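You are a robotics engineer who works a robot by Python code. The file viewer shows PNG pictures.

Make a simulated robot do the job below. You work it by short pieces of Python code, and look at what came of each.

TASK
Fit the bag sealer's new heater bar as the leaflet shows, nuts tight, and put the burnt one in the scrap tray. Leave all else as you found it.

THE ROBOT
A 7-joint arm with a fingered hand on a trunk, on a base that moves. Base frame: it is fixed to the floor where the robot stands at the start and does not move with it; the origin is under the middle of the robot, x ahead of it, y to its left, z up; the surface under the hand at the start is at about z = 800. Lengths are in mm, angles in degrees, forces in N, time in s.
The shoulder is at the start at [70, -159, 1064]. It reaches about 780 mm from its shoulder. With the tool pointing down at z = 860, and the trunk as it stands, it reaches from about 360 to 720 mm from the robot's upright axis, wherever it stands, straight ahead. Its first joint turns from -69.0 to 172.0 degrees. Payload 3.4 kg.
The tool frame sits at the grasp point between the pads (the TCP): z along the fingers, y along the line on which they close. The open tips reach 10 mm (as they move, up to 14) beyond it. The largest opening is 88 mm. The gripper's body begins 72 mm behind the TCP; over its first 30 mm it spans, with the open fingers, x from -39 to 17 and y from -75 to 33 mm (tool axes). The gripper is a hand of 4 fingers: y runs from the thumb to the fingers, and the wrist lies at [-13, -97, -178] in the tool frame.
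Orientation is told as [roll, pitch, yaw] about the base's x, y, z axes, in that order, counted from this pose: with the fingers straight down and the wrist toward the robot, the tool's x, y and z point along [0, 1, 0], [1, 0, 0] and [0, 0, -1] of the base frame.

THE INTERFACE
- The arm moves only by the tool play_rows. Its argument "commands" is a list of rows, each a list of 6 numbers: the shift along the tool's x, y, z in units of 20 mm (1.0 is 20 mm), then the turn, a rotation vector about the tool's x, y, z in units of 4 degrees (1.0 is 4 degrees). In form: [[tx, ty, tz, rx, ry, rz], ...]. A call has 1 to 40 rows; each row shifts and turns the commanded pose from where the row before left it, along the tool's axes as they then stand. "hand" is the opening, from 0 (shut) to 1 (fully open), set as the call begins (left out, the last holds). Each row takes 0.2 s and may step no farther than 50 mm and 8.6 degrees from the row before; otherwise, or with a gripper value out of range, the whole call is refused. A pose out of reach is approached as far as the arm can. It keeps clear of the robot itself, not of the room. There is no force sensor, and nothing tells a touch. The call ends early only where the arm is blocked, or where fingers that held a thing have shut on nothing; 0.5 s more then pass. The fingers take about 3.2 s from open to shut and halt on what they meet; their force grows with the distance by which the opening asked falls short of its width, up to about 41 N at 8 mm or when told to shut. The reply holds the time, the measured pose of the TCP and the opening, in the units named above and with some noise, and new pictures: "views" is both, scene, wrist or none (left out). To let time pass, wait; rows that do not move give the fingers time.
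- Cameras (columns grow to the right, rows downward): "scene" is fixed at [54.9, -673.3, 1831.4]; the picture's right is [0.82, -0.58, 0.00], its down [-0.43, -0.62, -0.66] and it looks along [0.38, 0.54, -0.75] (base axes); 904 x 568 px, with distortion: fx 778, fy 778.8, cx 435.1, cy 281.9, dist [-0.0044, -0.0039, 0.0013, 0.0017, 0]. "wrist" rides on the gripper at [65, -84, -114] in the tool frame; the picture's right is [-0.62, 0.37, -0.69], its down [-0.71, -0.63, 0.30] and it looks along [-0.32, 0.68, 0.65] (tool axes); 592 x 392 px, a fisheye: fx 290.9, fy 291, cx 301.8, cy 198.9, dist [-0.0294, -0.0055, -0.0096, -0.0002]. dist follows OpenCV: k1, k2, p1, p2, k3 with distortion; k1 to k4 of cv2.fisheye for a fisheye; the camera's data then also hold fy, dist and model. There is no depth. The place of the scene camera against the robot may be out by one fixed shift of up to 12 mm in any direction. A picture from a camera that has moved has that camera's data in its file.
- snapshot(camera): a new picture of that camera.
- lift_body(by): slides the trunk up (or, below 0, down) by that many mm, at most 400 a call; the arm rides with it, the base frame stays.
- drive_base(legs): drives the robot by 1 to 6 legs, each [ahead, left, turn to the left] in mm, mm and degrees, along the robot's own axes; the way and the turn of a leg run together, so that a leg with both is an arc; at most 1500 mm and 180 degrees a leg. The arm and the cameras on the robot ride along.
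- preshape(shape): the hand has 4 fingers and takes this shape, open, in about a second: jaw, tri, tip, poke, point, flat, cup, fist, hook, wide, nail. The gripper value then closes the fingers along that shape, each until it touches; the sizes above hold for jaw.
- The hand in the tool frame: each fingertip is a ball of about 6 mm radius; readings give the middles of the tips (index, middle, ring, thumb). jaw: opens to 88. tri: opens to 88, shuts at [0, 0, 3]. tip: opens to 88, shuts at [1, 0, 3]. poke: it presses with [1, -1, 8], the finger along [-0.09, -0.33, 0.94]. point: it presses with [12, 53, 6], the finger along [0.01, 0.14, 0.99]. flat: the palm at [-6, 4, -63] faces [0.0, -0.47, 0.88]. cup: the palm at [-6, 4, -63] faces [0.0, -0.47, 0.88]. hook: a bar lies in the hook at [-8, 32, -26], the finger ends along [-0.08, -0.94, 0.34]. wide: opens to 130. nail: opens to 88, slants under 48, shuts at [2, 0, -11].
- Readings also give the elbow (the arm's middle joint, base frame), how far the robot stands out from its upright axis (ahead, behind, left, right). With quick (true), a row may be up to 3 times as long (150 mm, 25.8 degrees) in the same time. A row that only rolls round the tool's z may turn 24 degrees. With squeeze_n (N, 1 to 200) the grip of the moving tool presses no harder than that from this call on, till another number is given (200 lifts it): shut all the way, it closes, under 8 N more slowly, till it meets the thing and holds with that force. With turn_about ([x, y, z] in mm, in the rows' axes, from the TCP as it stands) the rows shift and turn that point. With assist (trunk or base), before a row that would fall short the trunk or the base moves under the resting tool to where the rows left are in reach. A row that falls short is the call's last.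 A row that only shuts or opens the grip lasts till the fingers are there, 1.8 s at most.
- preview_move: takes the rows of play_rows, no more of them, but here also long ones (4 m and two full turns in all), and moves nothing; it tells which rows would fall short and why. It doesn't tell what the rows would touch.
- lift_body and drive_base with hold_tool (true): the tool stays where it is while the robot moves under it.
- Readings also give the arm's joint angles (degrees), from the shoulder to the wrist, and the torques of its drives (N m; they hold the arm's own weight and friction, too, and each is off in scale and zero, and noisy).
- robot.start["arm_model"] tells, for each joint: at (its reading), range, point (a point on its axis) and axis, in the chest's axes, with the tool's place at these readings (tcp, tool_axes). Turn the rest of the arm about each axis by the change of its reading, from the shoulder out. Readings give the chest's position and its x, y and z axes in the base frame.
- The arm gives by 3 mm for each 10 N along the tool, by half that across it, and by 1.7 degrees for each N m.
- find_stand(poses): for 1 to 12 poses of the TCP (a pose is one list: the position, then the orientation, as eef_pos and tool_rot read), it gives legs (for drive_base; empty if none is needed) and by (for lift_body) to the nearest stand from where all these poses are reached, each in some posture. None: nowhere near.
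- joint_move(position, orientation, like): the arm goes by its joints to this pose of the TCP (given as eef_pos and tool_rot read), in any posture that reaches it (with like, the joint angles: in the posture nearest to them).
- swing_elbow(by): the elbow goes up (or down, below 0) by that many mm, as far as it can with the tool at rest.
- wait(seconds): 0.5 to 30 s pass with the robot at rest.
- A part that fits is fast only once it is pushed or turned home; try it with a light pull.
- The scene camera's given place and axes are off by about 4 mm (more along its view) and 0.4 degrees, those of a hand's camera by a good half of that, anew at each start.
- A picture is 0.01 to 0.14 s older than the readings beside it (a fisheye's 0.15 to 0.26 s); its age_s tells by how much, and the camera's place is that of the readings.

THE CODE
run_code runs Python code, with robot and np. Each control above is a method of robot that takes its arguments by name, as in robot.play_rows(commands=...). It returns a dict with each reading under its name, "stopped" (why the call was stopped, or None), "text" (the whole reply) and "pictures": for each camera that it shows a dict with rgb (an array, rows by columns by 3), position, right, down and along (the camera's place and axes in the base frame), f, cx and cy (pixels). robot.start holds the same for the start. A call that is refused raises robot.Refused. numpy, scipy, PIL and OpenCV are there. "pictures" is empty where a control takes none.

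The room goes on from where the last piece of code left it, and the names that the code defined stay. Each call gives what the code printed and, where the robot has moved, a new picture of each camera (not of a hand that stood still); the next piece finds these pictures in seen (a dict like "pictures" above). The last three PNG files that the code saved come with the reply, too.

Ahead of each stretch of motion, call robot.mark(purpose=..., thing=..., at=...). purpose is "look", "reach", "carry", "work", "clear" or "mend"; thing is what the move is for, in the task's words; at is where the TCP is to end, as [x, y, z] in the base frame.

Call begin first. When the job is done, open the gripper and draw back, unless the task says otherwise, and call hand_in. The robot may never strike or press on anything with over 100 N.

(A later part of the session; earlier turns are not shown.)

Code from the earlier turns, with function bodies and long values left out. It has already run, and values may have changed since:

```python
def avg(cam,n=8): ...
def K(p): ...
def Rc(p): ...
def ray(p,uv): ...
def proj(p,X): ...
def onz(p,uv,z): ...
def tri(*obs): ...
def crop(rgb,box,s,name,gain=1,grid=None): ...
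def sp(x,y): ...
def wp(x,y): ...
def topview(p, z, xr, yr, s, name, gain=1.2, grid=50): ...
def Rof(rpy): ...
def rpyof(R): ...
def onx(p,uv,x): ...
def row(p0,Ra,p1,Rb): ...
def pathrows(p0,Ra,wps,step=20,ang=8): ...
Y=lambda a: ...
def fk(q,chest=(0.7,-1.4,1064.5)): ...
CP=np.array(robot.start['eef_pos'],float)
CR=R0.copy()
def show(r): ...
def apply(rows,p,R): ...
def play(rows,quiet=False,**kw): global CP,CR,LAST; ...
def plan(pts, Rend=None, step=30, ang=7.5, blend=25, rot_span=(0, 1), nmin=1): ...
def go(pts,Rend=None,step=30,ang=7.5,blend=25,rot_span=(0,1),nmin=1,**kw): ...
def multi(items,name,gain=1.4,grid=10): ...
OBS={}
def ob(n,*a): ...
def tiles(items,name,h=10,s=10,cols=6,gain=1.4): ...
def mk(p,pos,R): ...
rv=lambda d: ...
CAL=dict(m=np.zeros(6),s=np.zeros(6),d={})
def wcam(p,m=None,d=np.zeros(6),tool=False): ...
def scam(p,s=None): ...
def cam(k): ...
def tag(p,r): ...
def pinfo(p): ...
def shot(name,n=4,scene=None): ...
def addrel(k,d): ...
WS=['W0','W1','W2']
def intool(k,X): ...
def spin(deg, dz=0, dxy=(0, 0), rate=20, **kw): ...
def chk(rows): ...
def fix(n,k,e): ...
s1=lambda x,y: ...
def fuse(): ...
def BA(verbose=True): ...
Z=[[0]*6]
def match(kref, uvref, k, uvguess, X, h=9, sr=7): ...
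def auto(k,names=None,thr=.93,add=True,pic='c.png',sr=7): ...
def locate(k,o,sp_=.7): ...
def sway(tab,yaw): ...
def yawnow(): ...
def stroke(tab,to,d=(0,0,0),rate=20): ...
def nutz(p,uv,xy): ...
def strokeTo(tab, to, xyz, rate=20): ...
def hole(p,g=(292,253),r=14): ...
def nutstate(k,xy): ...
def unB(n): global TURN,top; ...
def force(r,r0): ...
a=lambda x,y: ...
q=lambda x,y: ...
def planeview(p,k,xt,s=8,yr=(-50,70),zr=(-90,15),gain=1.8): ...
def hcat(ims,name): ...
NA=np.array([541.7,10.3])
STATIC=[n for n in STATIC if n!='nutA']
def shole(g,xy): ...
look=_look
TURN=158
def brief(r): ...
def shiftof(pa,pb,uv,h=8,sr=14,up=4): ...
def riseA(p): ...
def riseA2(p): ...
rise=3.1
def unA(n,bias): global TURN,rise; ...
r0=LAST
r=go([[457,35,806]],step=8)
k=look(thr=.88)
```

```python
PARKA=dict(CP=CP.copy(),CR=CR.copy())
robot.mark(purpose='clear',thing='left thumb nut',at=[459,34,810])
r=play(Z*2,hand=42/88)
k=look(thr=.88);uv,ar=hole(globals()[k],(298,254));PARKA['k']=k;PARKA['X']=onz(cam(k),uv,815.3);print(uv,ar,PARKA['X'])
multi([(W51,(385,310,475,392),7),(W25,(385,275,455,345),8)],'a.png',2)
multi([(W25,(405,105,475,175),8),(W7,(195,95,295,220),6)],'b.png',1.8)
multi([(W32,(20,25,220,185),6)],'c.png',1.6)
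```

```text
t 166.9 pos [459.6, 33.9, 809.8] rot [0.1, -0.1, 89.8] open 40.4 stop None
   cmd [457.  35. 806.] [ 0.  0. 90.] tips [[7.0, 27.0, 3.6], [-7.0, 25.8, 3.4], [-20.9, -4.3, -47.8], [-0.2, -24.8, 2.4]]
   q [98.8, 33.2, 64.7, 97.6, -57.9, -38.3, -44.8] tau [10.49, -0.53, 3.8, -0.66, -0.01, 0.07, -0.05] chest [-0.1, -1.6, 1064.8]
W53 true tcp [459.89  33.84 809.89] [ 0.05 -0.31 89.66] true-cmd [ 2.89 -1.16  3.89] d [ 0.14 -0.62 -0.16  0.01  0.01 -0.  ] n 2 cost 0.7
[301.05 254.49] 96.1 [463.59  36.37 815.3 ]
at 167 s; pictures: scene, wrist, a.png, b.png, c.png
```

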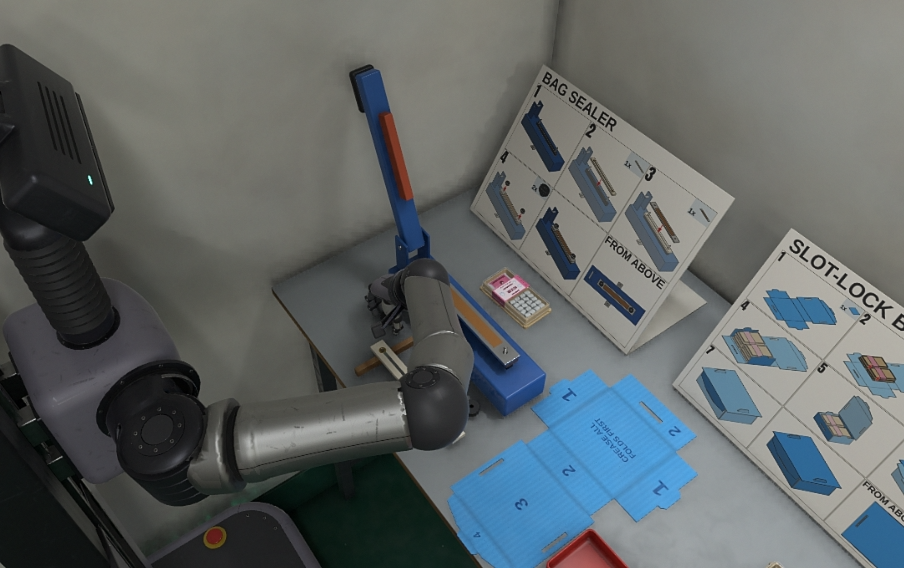

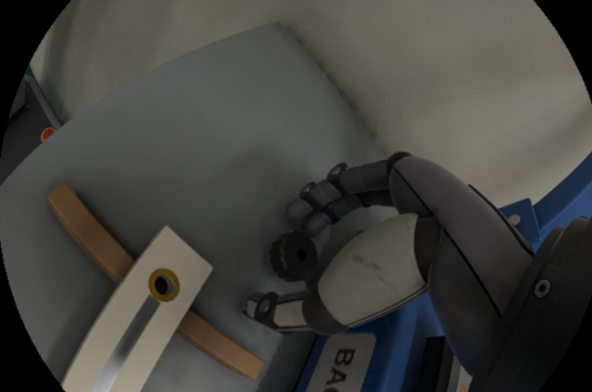

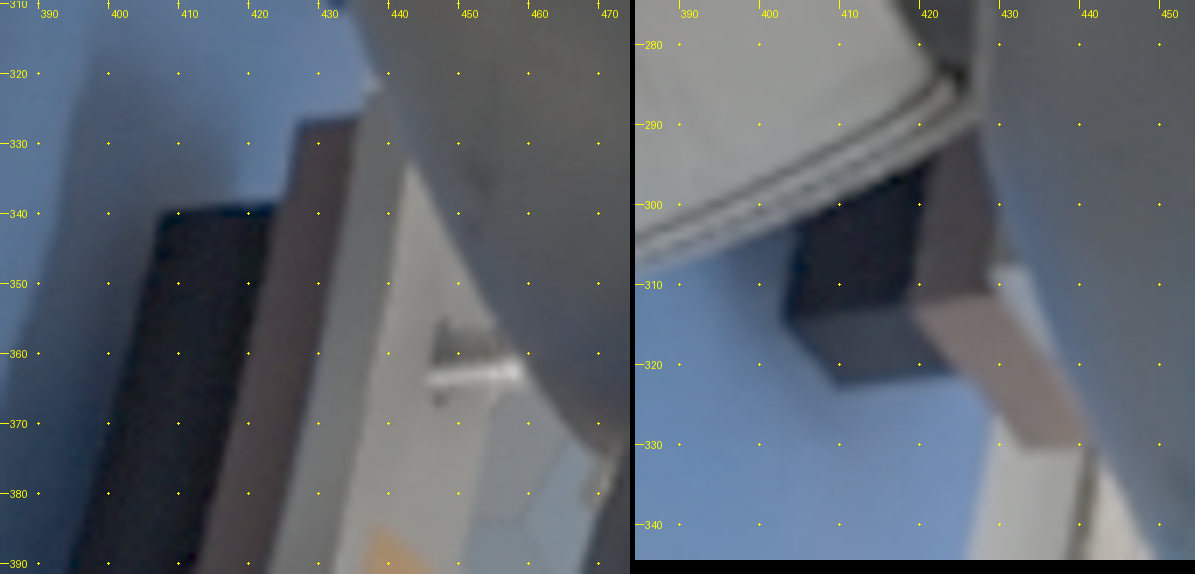

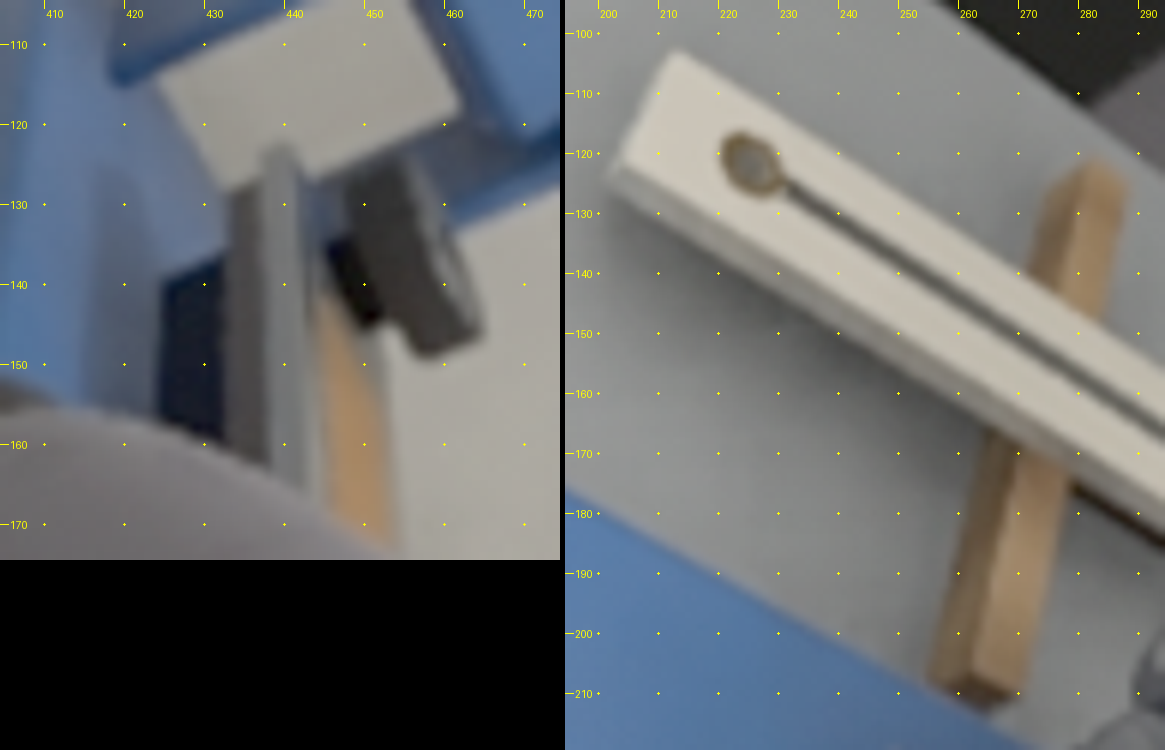

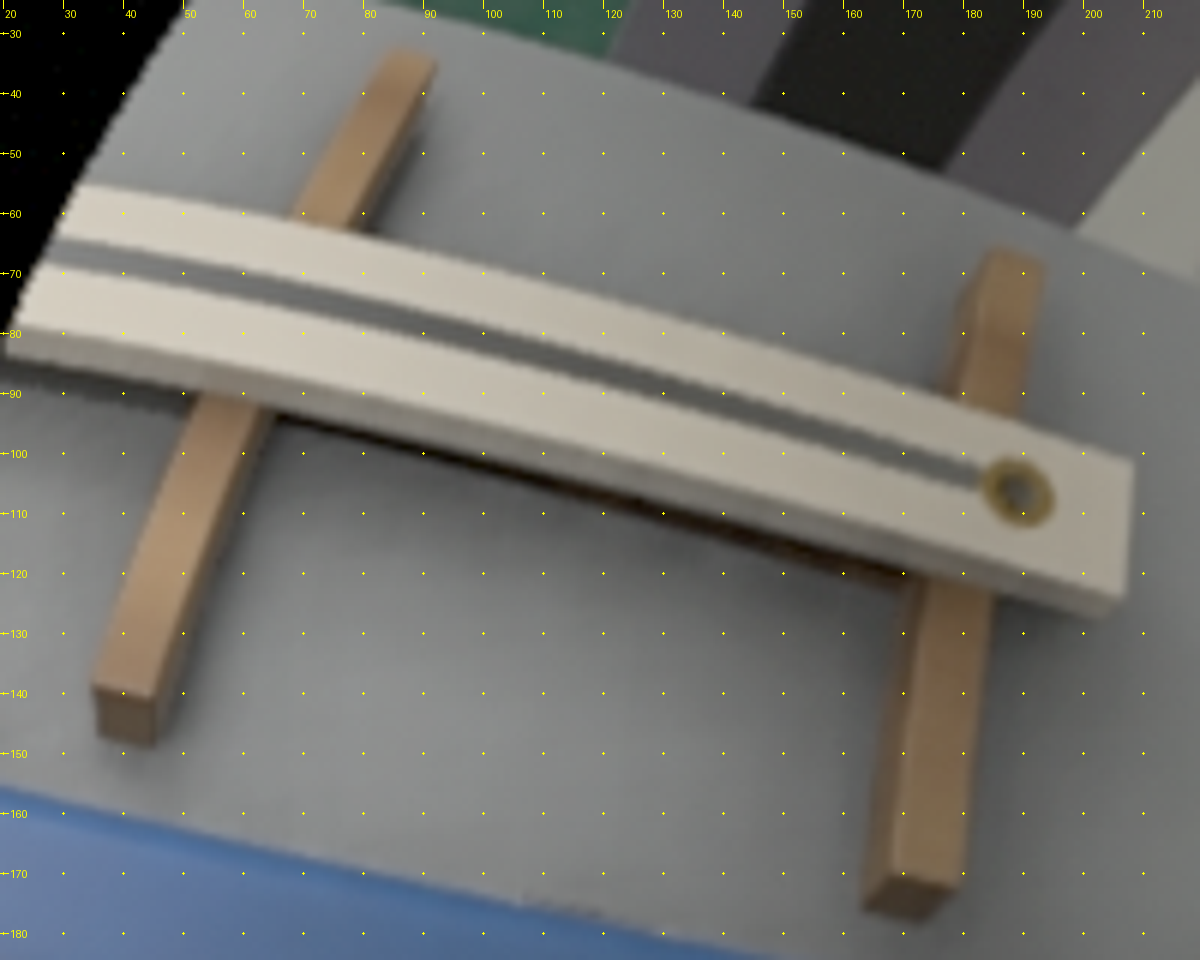

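```python
c=cam('W51')
print('cover side',[onx(c,u,526.8) for u in [(441.3,340),(433,340),(434,380),(424.8,380)]])
print('bar side',[onx(c,u,529.8) for u in [(427,326.7),(414.5,380)]])
print('rail',onx(c,(407.3,339.8),535.8),'stud',nutz(c,(459.5,361),NA),nutz(c,(448,361.5),NA))
c=cam('W25')
print('bar end',[onx(c,u,530.3) for u in [(418.7,313),(429.3,311.3)]],[onx(c,u,554.3) for u in [(433,331),(442.5,330)]])
print('nut',[nutz(c,u,NA) for u in [(460.5,136),(452.5,137),(447.5,140)]])
c=cam('W32');print('new bar',nutz(c,(207,123.7),CAL['X']['barA2'][:2]),nutz(c,(203,127.6),CAL['X']['barA2'][:2]))
a4=lambda x,y:(20+x/3.3-.5,20+y/3.3-.5)
for n,u,v in [('dR rear',(45.5,140.7),a4(481,521)),('dL rear',(179.5,172.5),a4(681,256)),('dR front',(92.5,34.7),a4(159,237)),('dL front',(194,68),a4(430,35))]:
    print(n,*tri((c,u),(cam('W4'),v)))
hcat([topview(cam('W4'),813,(330,510),(-240,60),3.5,None,grid=20)],'a.png')
hcat([topview(cam('S3'),813,(330,510),(-240,60),3.5,None,grid=20)],'b.png')
wps=[([457,35,925],CR),([541,-80,925],Y(0)),([541,-80,881],Y(0)),([541,-80,915],Y(0)),([372,-80,915],Y(0)),([372,-80,815],Y(0))]
rows=pathrows(CP,CR,wps,40,12);print(len(rows),robot.preview_move(commands=rows).get('would fall short'))
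```

```text
cover side [array([526.8 ,  16.62, 880.96]), array([526.8 ,  17.17, 876.21]), array([526.8 ,  -5.46, 881.09]), array([526.8 ,  -5.26, 876.18])]
bar side [array([529.8 ,  27.33, 869.94]), array([529.8 ,  -4.21, 869.18])]
rail [535.8   23.1  856.01] stud [542.06   9.32 888.14] [541.92   9.7  881.43]
bar end [array([ 530.3 , -185.83,  869.96]), array([ 530.3 , -185.69,  876.16])] [array([ 554.3 , -185.43,  869.88]), array([ 554.3 , -185.54,  876.04])]
nut [array([542.41,   9.95, 896.37]), array([540.39,  10.94, 887.8 ]), array([541.11,  10.59, 881.4 ])]
new bar [426.52  -3.19 821.  ] [426.43  -3.35 814.08]
dR rear [ 472.5 -129.   812.2] [0.3 0.3]
dL rear [471.8 -19.7 813. ] [0.1 0.1]
dR front [ 363.8 -130.   813.1] [0.3 0.3]
dL front [363.4 -21.  814.5] [0.1 0.1]
22 row 19, 20, 21, 22 (row 19: joint 4 at its end (1 is at the shoulder); short by 14.0 mm and 0.0 degrees; the last pose is in reach with the trunk moved by 50.0 mm; with assist the robot looks for a place from which the rows are in reach)
at 167 s; pictures: scene, wrist, a.png, b.png
```

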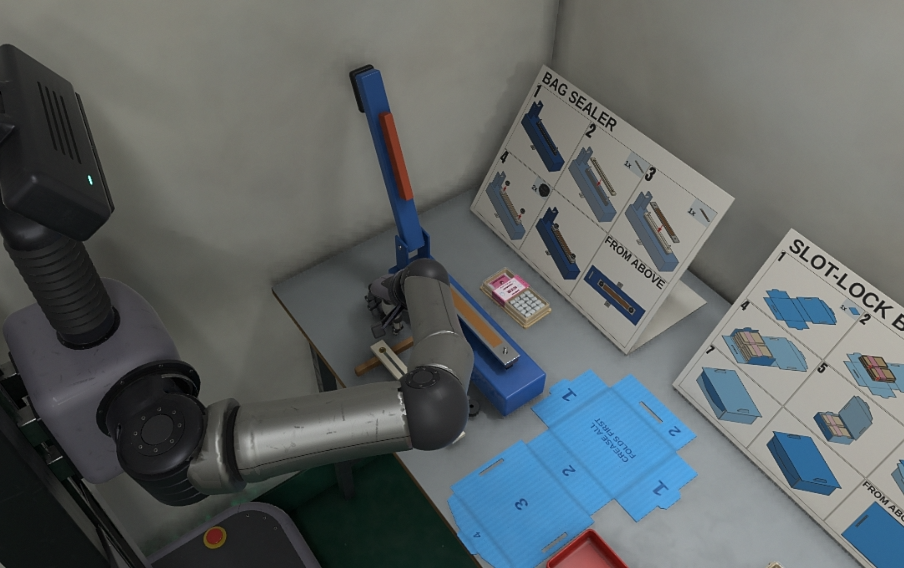

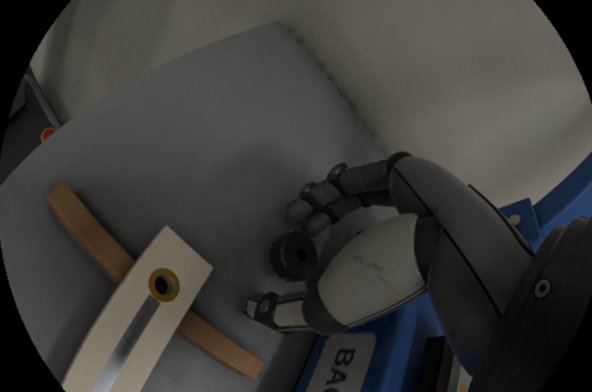

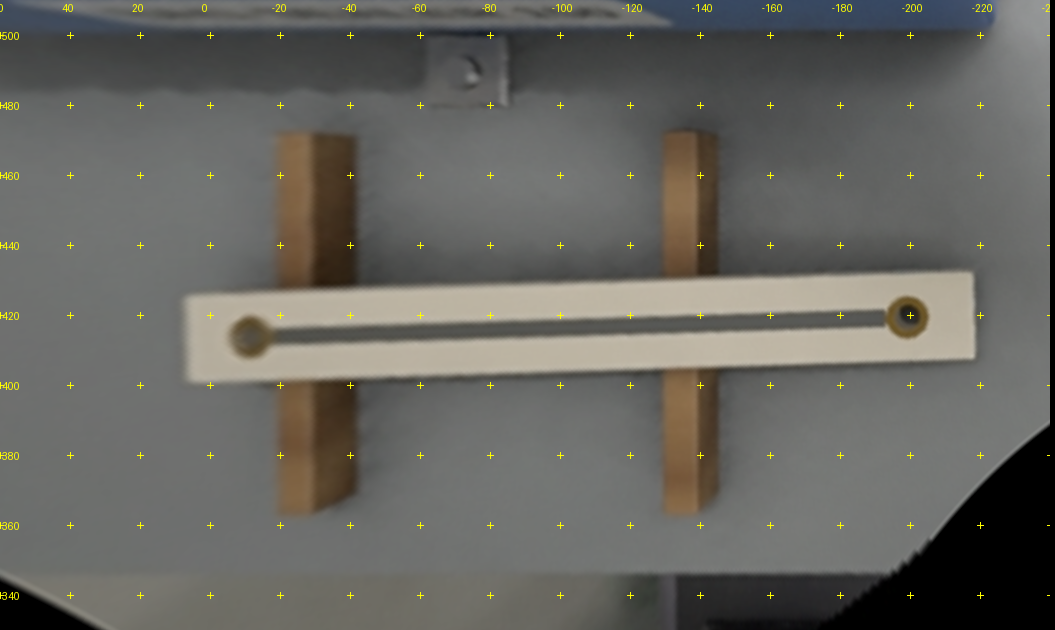

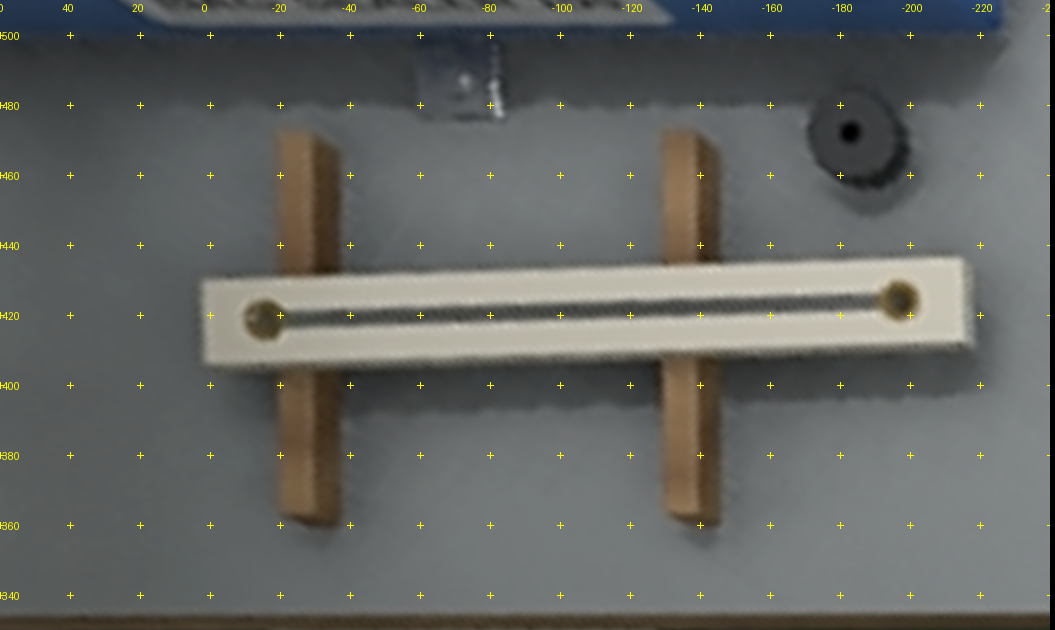

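```python
robot.mark(purpose='clear',thing='left thumb nut',at=[459,34,890])
r=robot.lift_body(by=80);CP=CP+[0,0,80];LAST=r;show(r)
robot.mark(purpose='reach',thing='cover strip',at=[542,-79.5,883])
r=go([[470,20,925],[540.5,-79.5,925],[540.5,-79.5,903]],Y(0),step=30,ang=8.4,blend=30,rot_span=(0.05,.9),hand=44/88)
r=robot.wait(seconds=.5);LAST=r;show(r)
k=look(pic='c.png',thr=.9)
crop(globals()[k],(0,0,592,392),2.2,'a.png',1.5,50)
```

```text
t 167.5 pos [459.4, 34.0, 809.8] rot [0.1, -0.2, 89.8] open 44.9 stop the held thing left the tool; the commanded pose is now the measured one
   cmd [457.  35. 886.] [ 0.  0. 90.] tips [[7.5, 29.6, 3.3], [-6.5, 27.9, 2.9], [-20.9, -4.3, -47.8], [-0.1, -32.7, 3.7]]
   q [98.4, 33.1, 64.6, 97.5, -58.1, -38.0, -44.9] tau [10.46, 0.09, 4.14, 0.17, 0.12, 0.1, -0.06] chest [-0.3, -2.0, 1066.8]
t 171.2 pos [478.2, -25.8, 859.5] rot [1.7, -0.5, 36.6] open 35.3 stop stopped in row 12: the arm was blocked; the commanded pose is now the measured one
   cmd [540.5 -79.5 903. ] [0. 0. 0.] tips [[6.5, 26.6, 3.9], [-9.0, 16.9, 1.0], [-20.9, -4.3, -47.8], [-0.1, -25.0, 2.9]]
   q [133.0, 26.9, 31.9, 115.9, -106.1, -16.1, 61.1] tau [12.2, -0.3, 5.08, -9.53, -1.26, 0.54, -0.02] chest [-5.7, -3.5, 1064.5]
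clock: 171.2
eef_pos: [478.2, -25.8, 859.5]
tool_rot: [1.7, -0.5, 36.6]
opening: 35.3
shape: tri
fingertips: [[6.5, 26.6, 3.9], [-9.0, 16.9, 1.0], [-20.9, -4.3, -47.8], [-0.1, -25.0, 2.9]]
joint angles: [133.0, 26.9, 31.9, 115.9, -106.1, -16.1, 61.1]
joint torques: [12.2, -0.3, 5.08, -9.53, -1.26, 0.54, -0.02]
elbow: [275.3, -273.0, 1221.7]
joints allow a turn about the tool's z of: [190.0, 0.0]
trunk travel left (down, up): [-687.0, 153.0]
robot x, y, heading: [1.0, -0.5, -0.2]
stands out: [529.0, 226.0, 226.0, 347.0]
chest position: [-5.7, -3.5, 1064.5]
chest axes: [[1.0, -0.0002, 0.0057], [0.0001, 1.0, 0.003], [-0.0057, -0.003, 1.0]]
stopped in row 12: the arm was blocked; the commanded pose is now the measured one
t 171.7 pos [476.6, -26.2, 858.6] rot [1.7, -0.6, 36.7] open 38.9 stop None
   cmd [540.5 -79.5 903. ] [0. 0. 0.] tips [[7.5, 30.5, 1.8], [-5.7, 21.2, 1.7], [-20.9, -4.3, -47.8], [-0.1, -25.0, 2.9]]
   q [133.2, 27.5, 31.9, 116.5, -106.8, -16.3, 61.5] tau [11.43, -0.38, 4.44, -8.46, -1.13, 0.4, -0.05] chest [-5.2, -3.4, 1064.6]
W54 true tcp [476.52 -26.71 859.35] [ 1.73 -0.6  36.58] true-cmd [-63.98  52.79 -43.65] d [-0.52 -1.16 -0.44 -0.03  0.06 -0.2 ] n 4 cost 5.9
at 172 s; pictures: scene, wrist, c.png, a.png
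```

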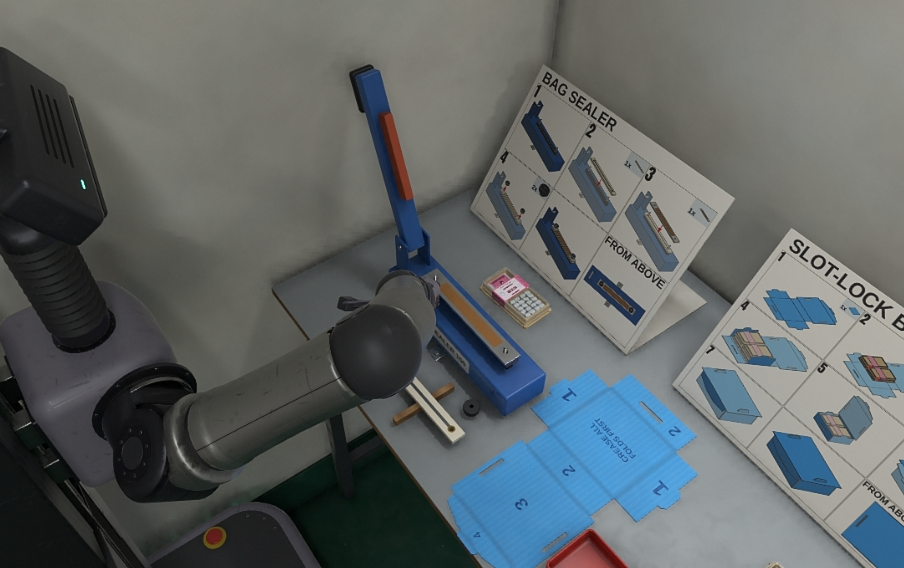

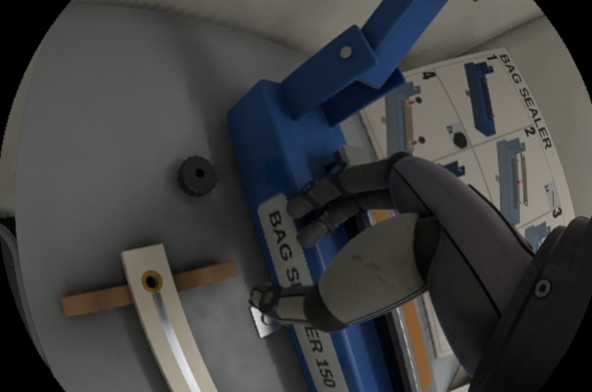

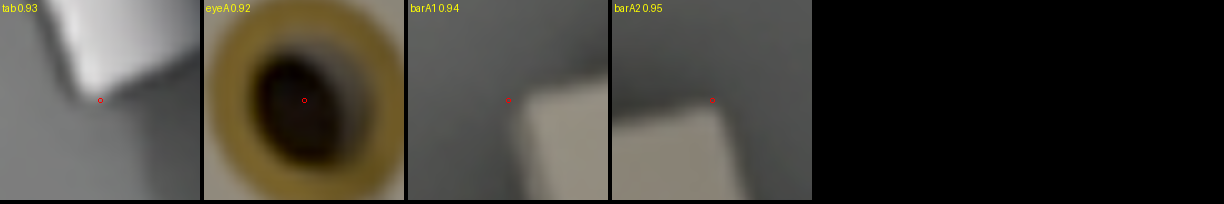

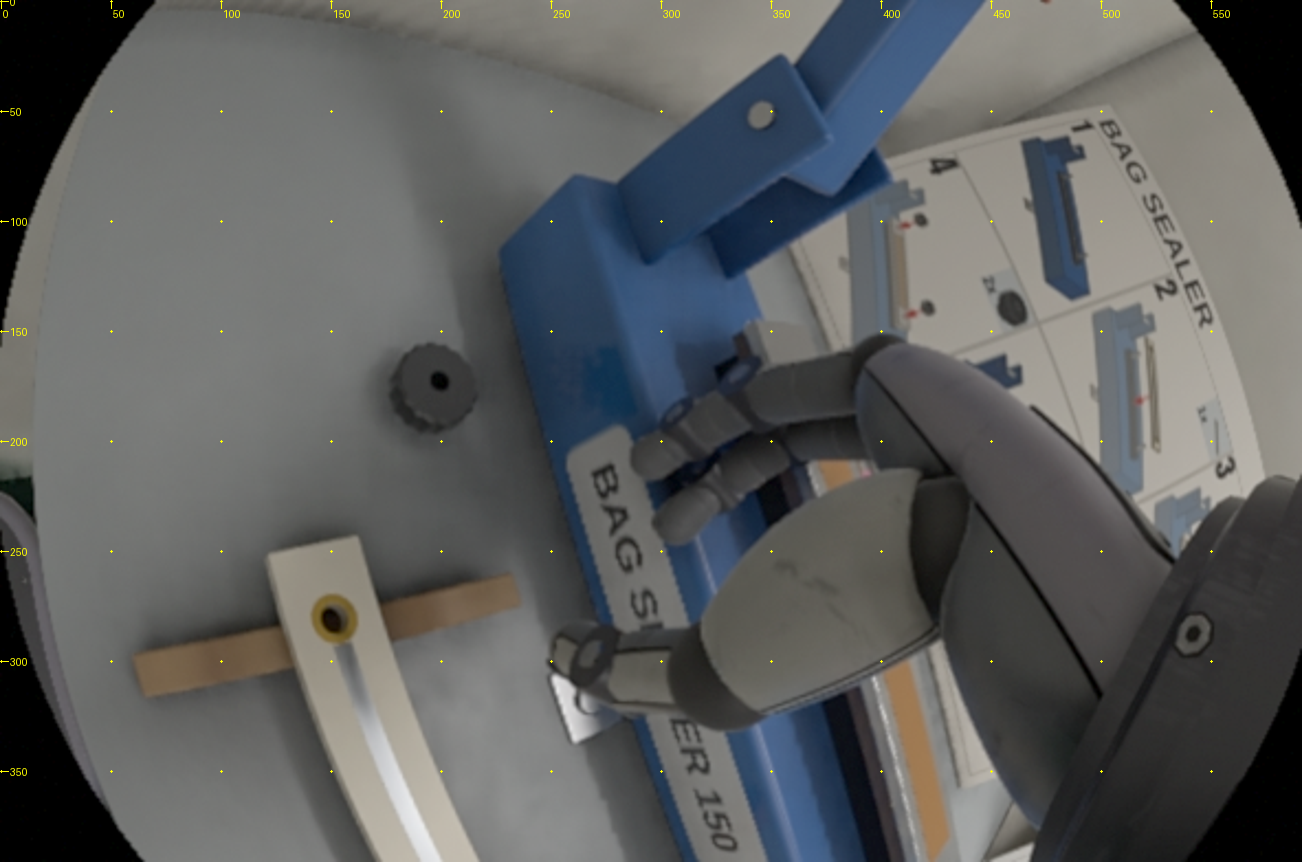

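```python
print('force now about',force(LAST,{'joint torques':[11,0,3.5,-2.5,-.2,.3,0]}))
def resync(r,off=(0,0,0)):
    global CP,CR,LAST
    LAST=r;CP=np.array(r['eef_pos'])-off;CR=Rof(r['tool_rot'])
_play=play
def play(rows,**kw):
    r=_play(rows,**kw)
    if r['stopped']: resync(r);raise Exception('stopped: '+r['stopped'])
    if np.linalg.norm(np.array(r['eef_pos'])-CP)>12: raise Exception('pose is off the command')
    return r
resync(LAST)
robot.mark(purpose='mend',thing='hand off the bag sealer body',at=[468,-28,875])
r=go([CP+[-12,-1,3],CP+[-12,-2,16]],step=8,blend=6)
```

```text
force now about [-19.33  -7.78   8.82]
t 173.9 pos [472.4, -26.1, 871.7] rot [1.5, -0.4, 36.8] open 37.6 stop None
   cmd [464.6 -28.2 874.6] [ 1.7 -0.6 36.7] tips [[6.7, 23.4, 3.0], [-7.4, 24.2, 2.7], [-20.9, -4.3, -47.8], [-0.1, -25.0, 2.9]]
   q [136.9, 28.1, 31.6, 119.2, -103.8, -16.9, 59.9] tau [9.71, -0.24, 3.68, -1.89, -0.11, 0.17, 0.03] chest [0.9, -1.6, 1063.6]
at 174 s; pictures: scene, wrist
```

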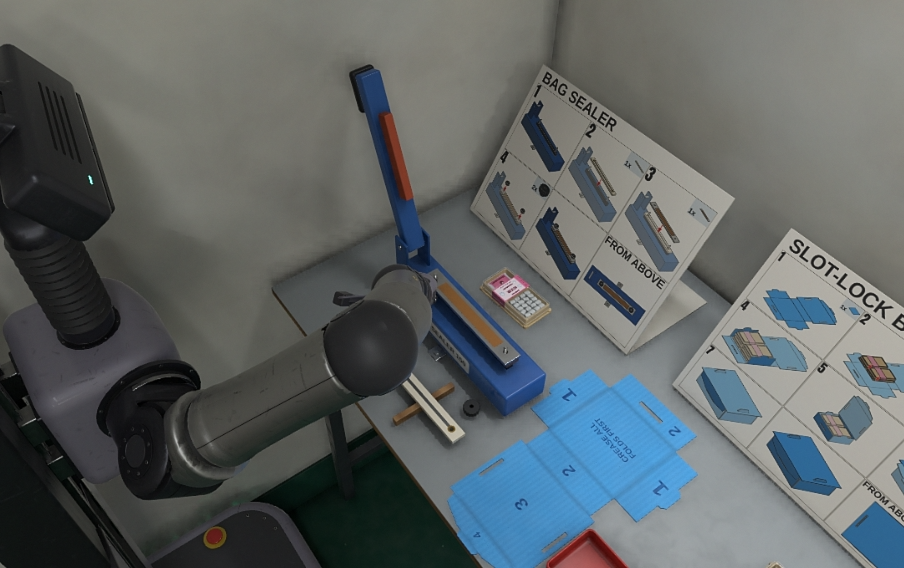

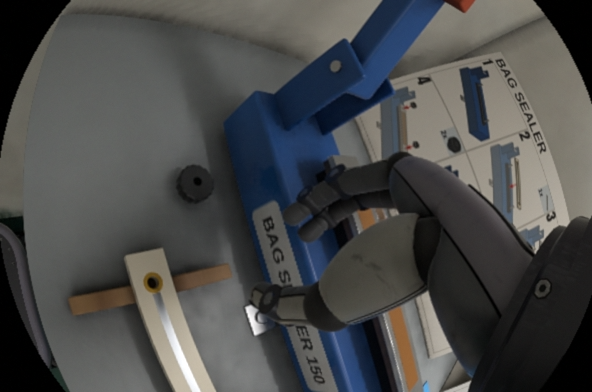

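```python
resync(LAST,(1,-.5,1))
k=look(thr=.9);print('nut A at',onz(cam(k),hole(globals()[k],(197,182),8)[0],815.3),PARKA['X'])
robot.mark(purpose='reach',thing='cover strip',at=[472,-26,952])
r=robot.lift_body(by=80);resync(r,(1,-.5,1));show(r)
```

```text
W55 true tcp [472.78 -26.04 871.94] [ 1.61 -0.37 36.71] true-cmd [ 1.38 -0.44  1.24] d [ 0.37 -0.57  0.13 -0.03  0.03 -0.2 ] n 4 cost 5.9
nut A at [463.76  37.8  815.3 ] [463.59  36.37 815.3 ]
t 175.3 pos [470.5, -25.7, 951.1] rot [1.6, -0.3, 36.9] open 37.6 stop None
   cmd [469.5 -25.2 950.1] [ 1.6 -0.3 36.9] tips [[6.7, 23.4, 3.0], [-7.4, 24.2, 2.7], [-20.9, -4.3, -47.8], [-0.1, -25.0, 2.9]]
   q [136.9, 27.8, 31.5, 119.1, -103.8, -16.7, 60.0] tau [10.25, -0.25, 3.6, -2.05, -0.1, 0.18, -0.02] chest [0.6, -1.1, 1143.7]
at 175 s; pictures: scene, wrist
```

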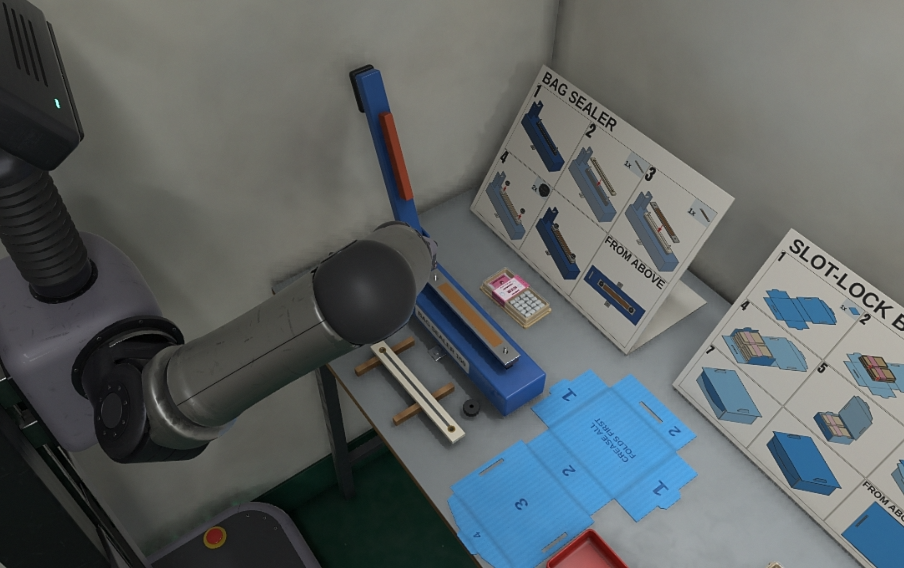

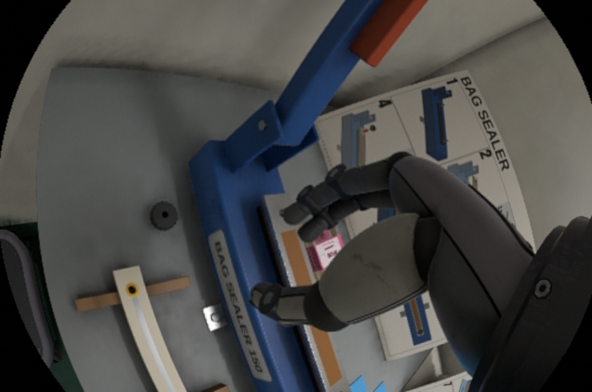

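```python
k=look(thr=.9)
CP=np.array([470.4,-25.4,950.3]);CR=Rof([1.6,-.38,36.82])
robot.mark(purpose='reach',thing='cover strip',at=[542,-79.5,883])
def gos(pts,Rend=None,settle=1,step=30,ang=8,blend=25,rot_span=(0,1),nmin=1,**kw):
    return play(chk(plan(pts,Rend,step,ang,blend,rot_span,nmin))+Z*settle,**kw)
r=gos([[540.5,-79.5,925],[540.5,-79.5,902]],Y(0),step=25,blend=30,rot_span=(0,.85),hand=44/88)
k=look(pic='c.png',thr=.9)
crop(globals()[k],(0,0,592,392),2.2,'a.png',1.5,50)
```

```text
W56 true tcp [471.45 -25.91 951.77] [ 1.61 -0.41 36.75] true-cmd [ 1.95 -0.71  1.67] d [ 0.04 -0.68 -0.13 -0.07 -0.01  0.03] n 2 cost 1.1
t 177.2 pos [542.1, -80.8, 902.5] rot [0.1, -0.1, 0.4] open 43.2 stop None
   cmd [540.5 -79.5 902. ] [-0. -0. -0.] tips [[6.8, 28.1, 2.7], [-7.0, 27.2, 3.8], [-20.9, -4.3, -47.8], [0.7, -28.8, 4.0]]
   q [123.8, 25.9, 34.6, 107.2, -118.6, -38.2, 96.7] tau [11.52, -0.88, 3.73, -2.17, -0.31, -0.03, 0.05] chest [0.7, -1.2, 1143.5]
W57 true tcp [542.24 -81.13 904.15] [0.03 0.05 0.19] true-cmd [ 1.74 -1.63  2.15] d [-0.32 -0.19  0.92 -0.04  0.08 -0.14] n 2 cost 4.4
at 177 s; pictures: scene, wrist, c.png, a.png
```

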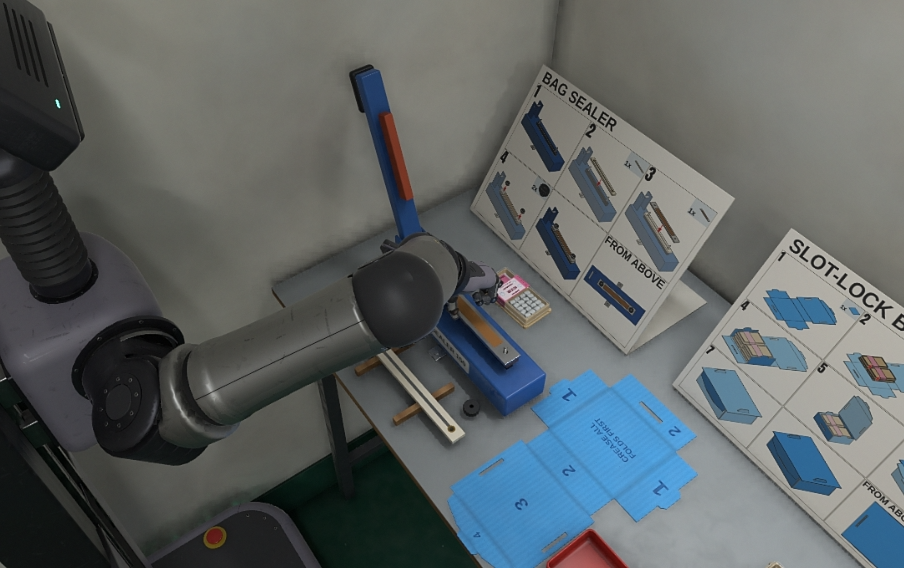

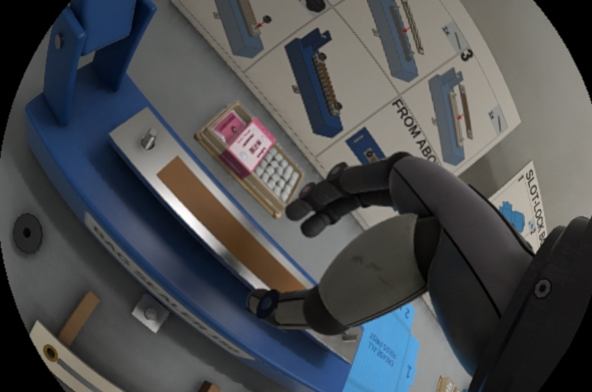

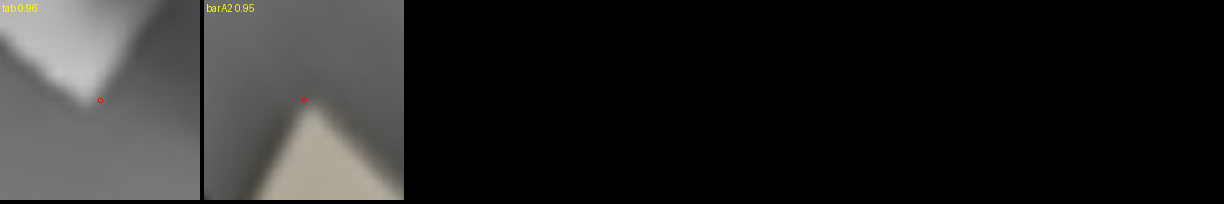

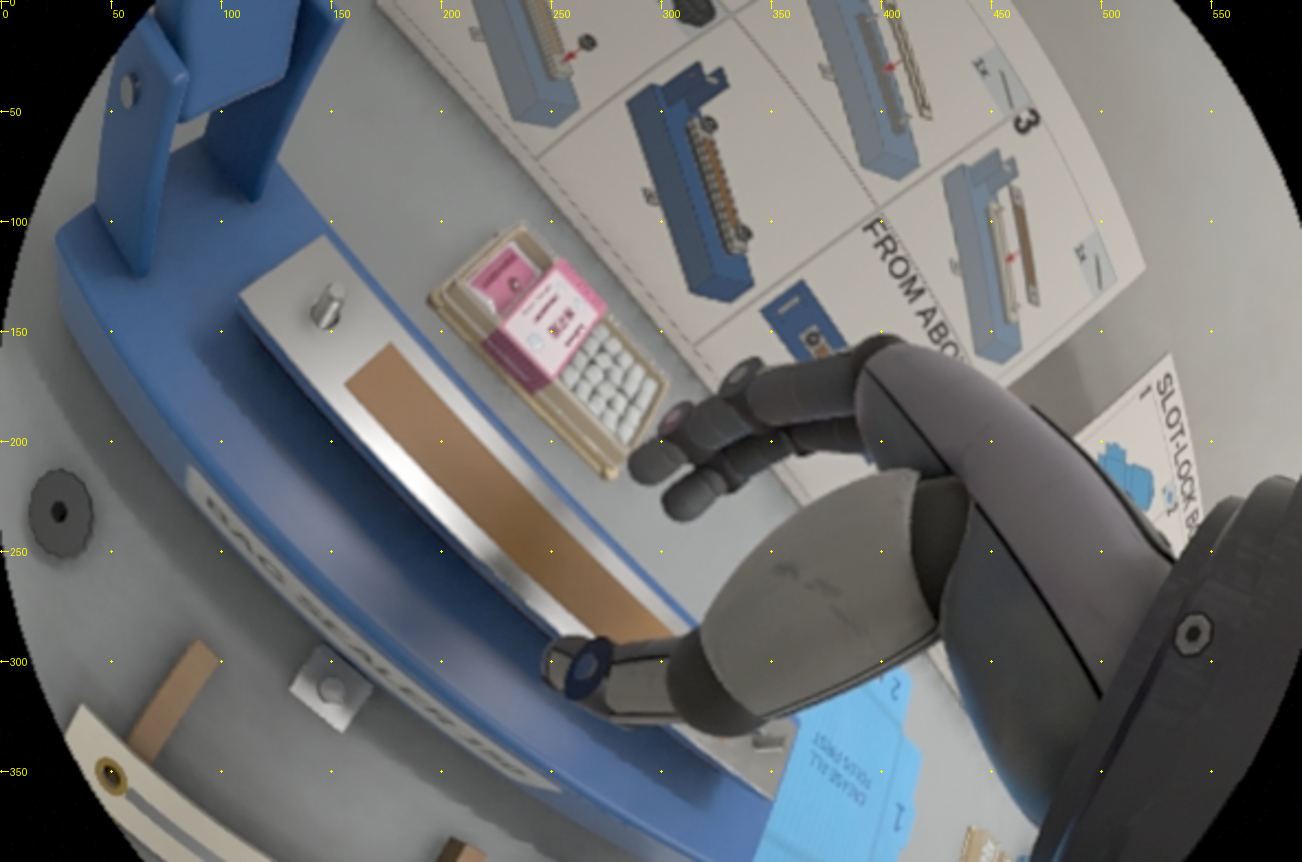

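```python
multi([(W57,(100,100,190,185),8),(W57,(325,315,375,370),10)],'a.png',1.3)
print(proj(wcam(W57,tool=True),[[90,0,.5],[-90,0,.5],[-108,-15,.5],[-108,15,.5],[108,15,.5],[108,-15,.5]]))
c=cam('W57')
hcat([topview(c,882,(520,565),(-15,35),12,None,grid=10),topview(c,882,(520,565),(-195,-145),12,None,grid=10)],'b.png')
tiles([(n+'?',W57,proj(c,CAL['X'][n])) for n in ['tapeA1','tapeA2','tab','tab2','eyeA','barA2','covA1','covA2','brkN','brkF','calc']],'c.png')
```

```text
[[161.69 121.06]
 [372.87 336.62]
 [379.13 365.13]
 [389.19 329.17]
 [160.88  81.49]
 [115.52 109.14]]
at 177 s; pictures: a.png, b.png, c.png
```

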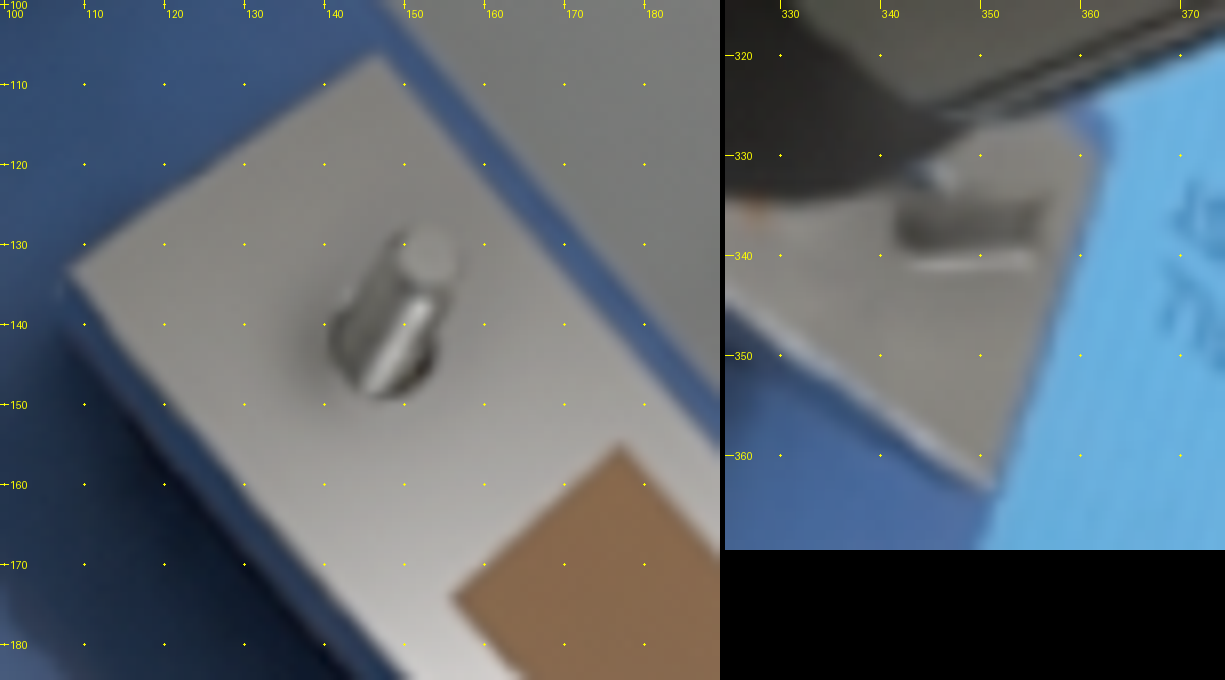

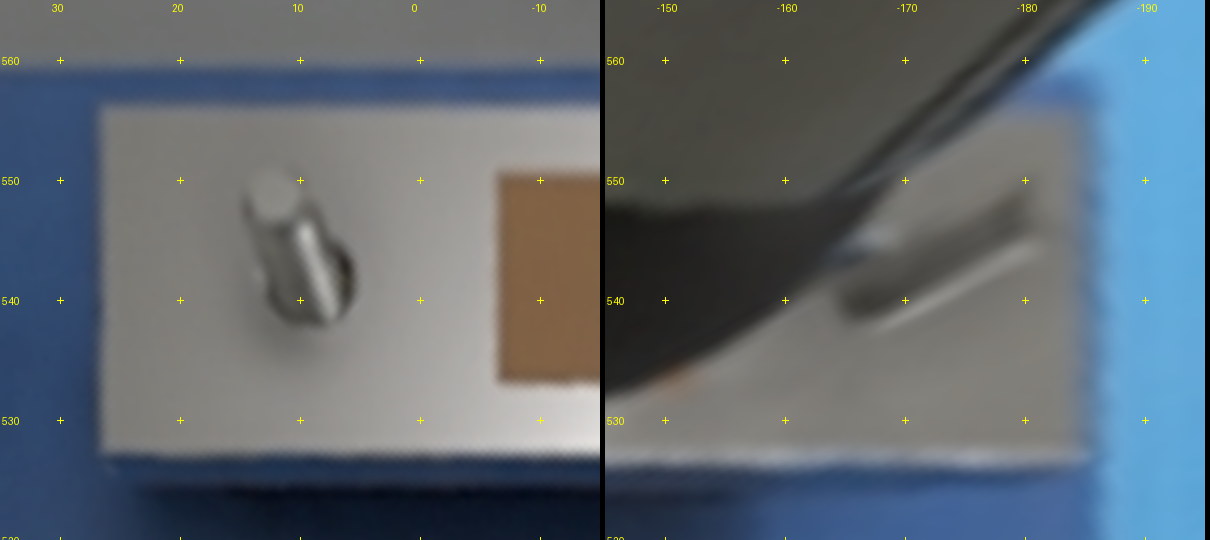

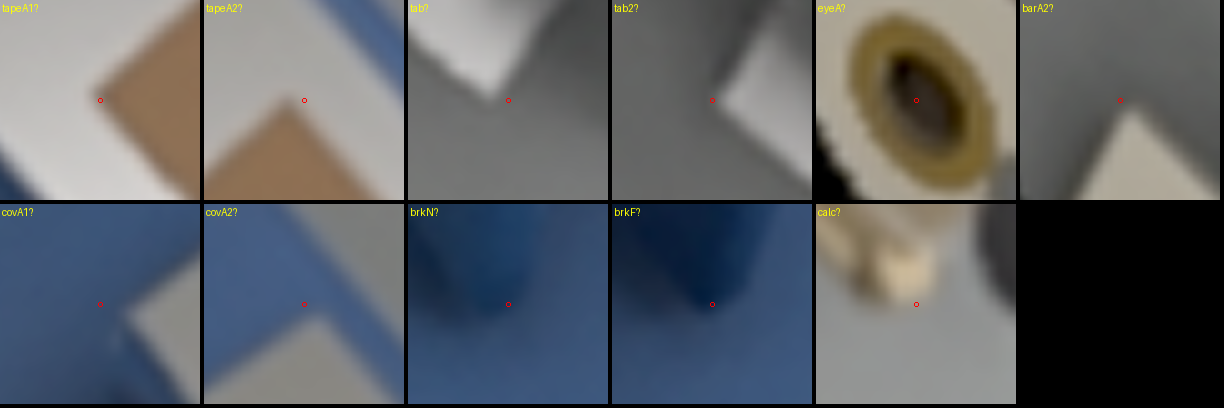

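```python
addrel('W57',dict(tapeA1=(-1.2,-.7),tapeA2=(-1.6,-.7),tab=(-1.7,.5),tab2=(0,.1),eyeA=(.7,.2),barA2=(1.0,0),covA1=(2.2,.9),covA2=(1.7,.6)))
WS+=['W28','W57']
ob('holeA',('W57',(147.3,142.6)));ob('nutA',('W28',(263.6,257.3)));ob('holeA',('W51',(448,361.5)));OBS.pop('holeA')
for n in ('brkN','brkF'): OBS.pop(n)
r=gos([[540.3,-78.3,880.7]],step=10)
k=look(pic='c.png',thr=.9,names=STATIC+['covA1','covA2','tab2'])
c=cam(k)
hcat([topview(c,882,(520,565),(-15,35),12,None,grid=10),topview(c,882,(520,565),(-195,-145),12,None,grid=10)],'b.png')
crop(globals()[k],(0,0,592,392),2.2,'a.png',1.5,50)
```

```text
t 178.4 pos [542.5, -77.7, 881.4] rot [0.1, -0.1, 0.4] open 43.2 stop None
   cmd [540.3 -78.3 880.7] [-0. -0. -0.] tips [[6.8, 28.1, 2.7], [-7.0, 27.2, 3.8], [-20.9, -4.3, -47.8], [0.7, -28.8, 4.0]]
   q [120.2, 25.1, 34.9, 106.2, -122.9, -38.5, 100.3] tau [11.65, 0.07, 3.6, -1.43, -0.38, -0.14, 0.0] chest [0.7, -1.1, 1143.5]
W58 true tcp [541.88 -78.57 882.4 ] [ 0.28 -0.26  0.32] true-cmd [ 1.58 -0.27  1.7 ] d [-0.55 -0.79  0.13  0.22 -0.12 -0.11] n 6 cost 28.2
at 178 s; pictures: scene, wrist, c.png, b.png, a.png
```

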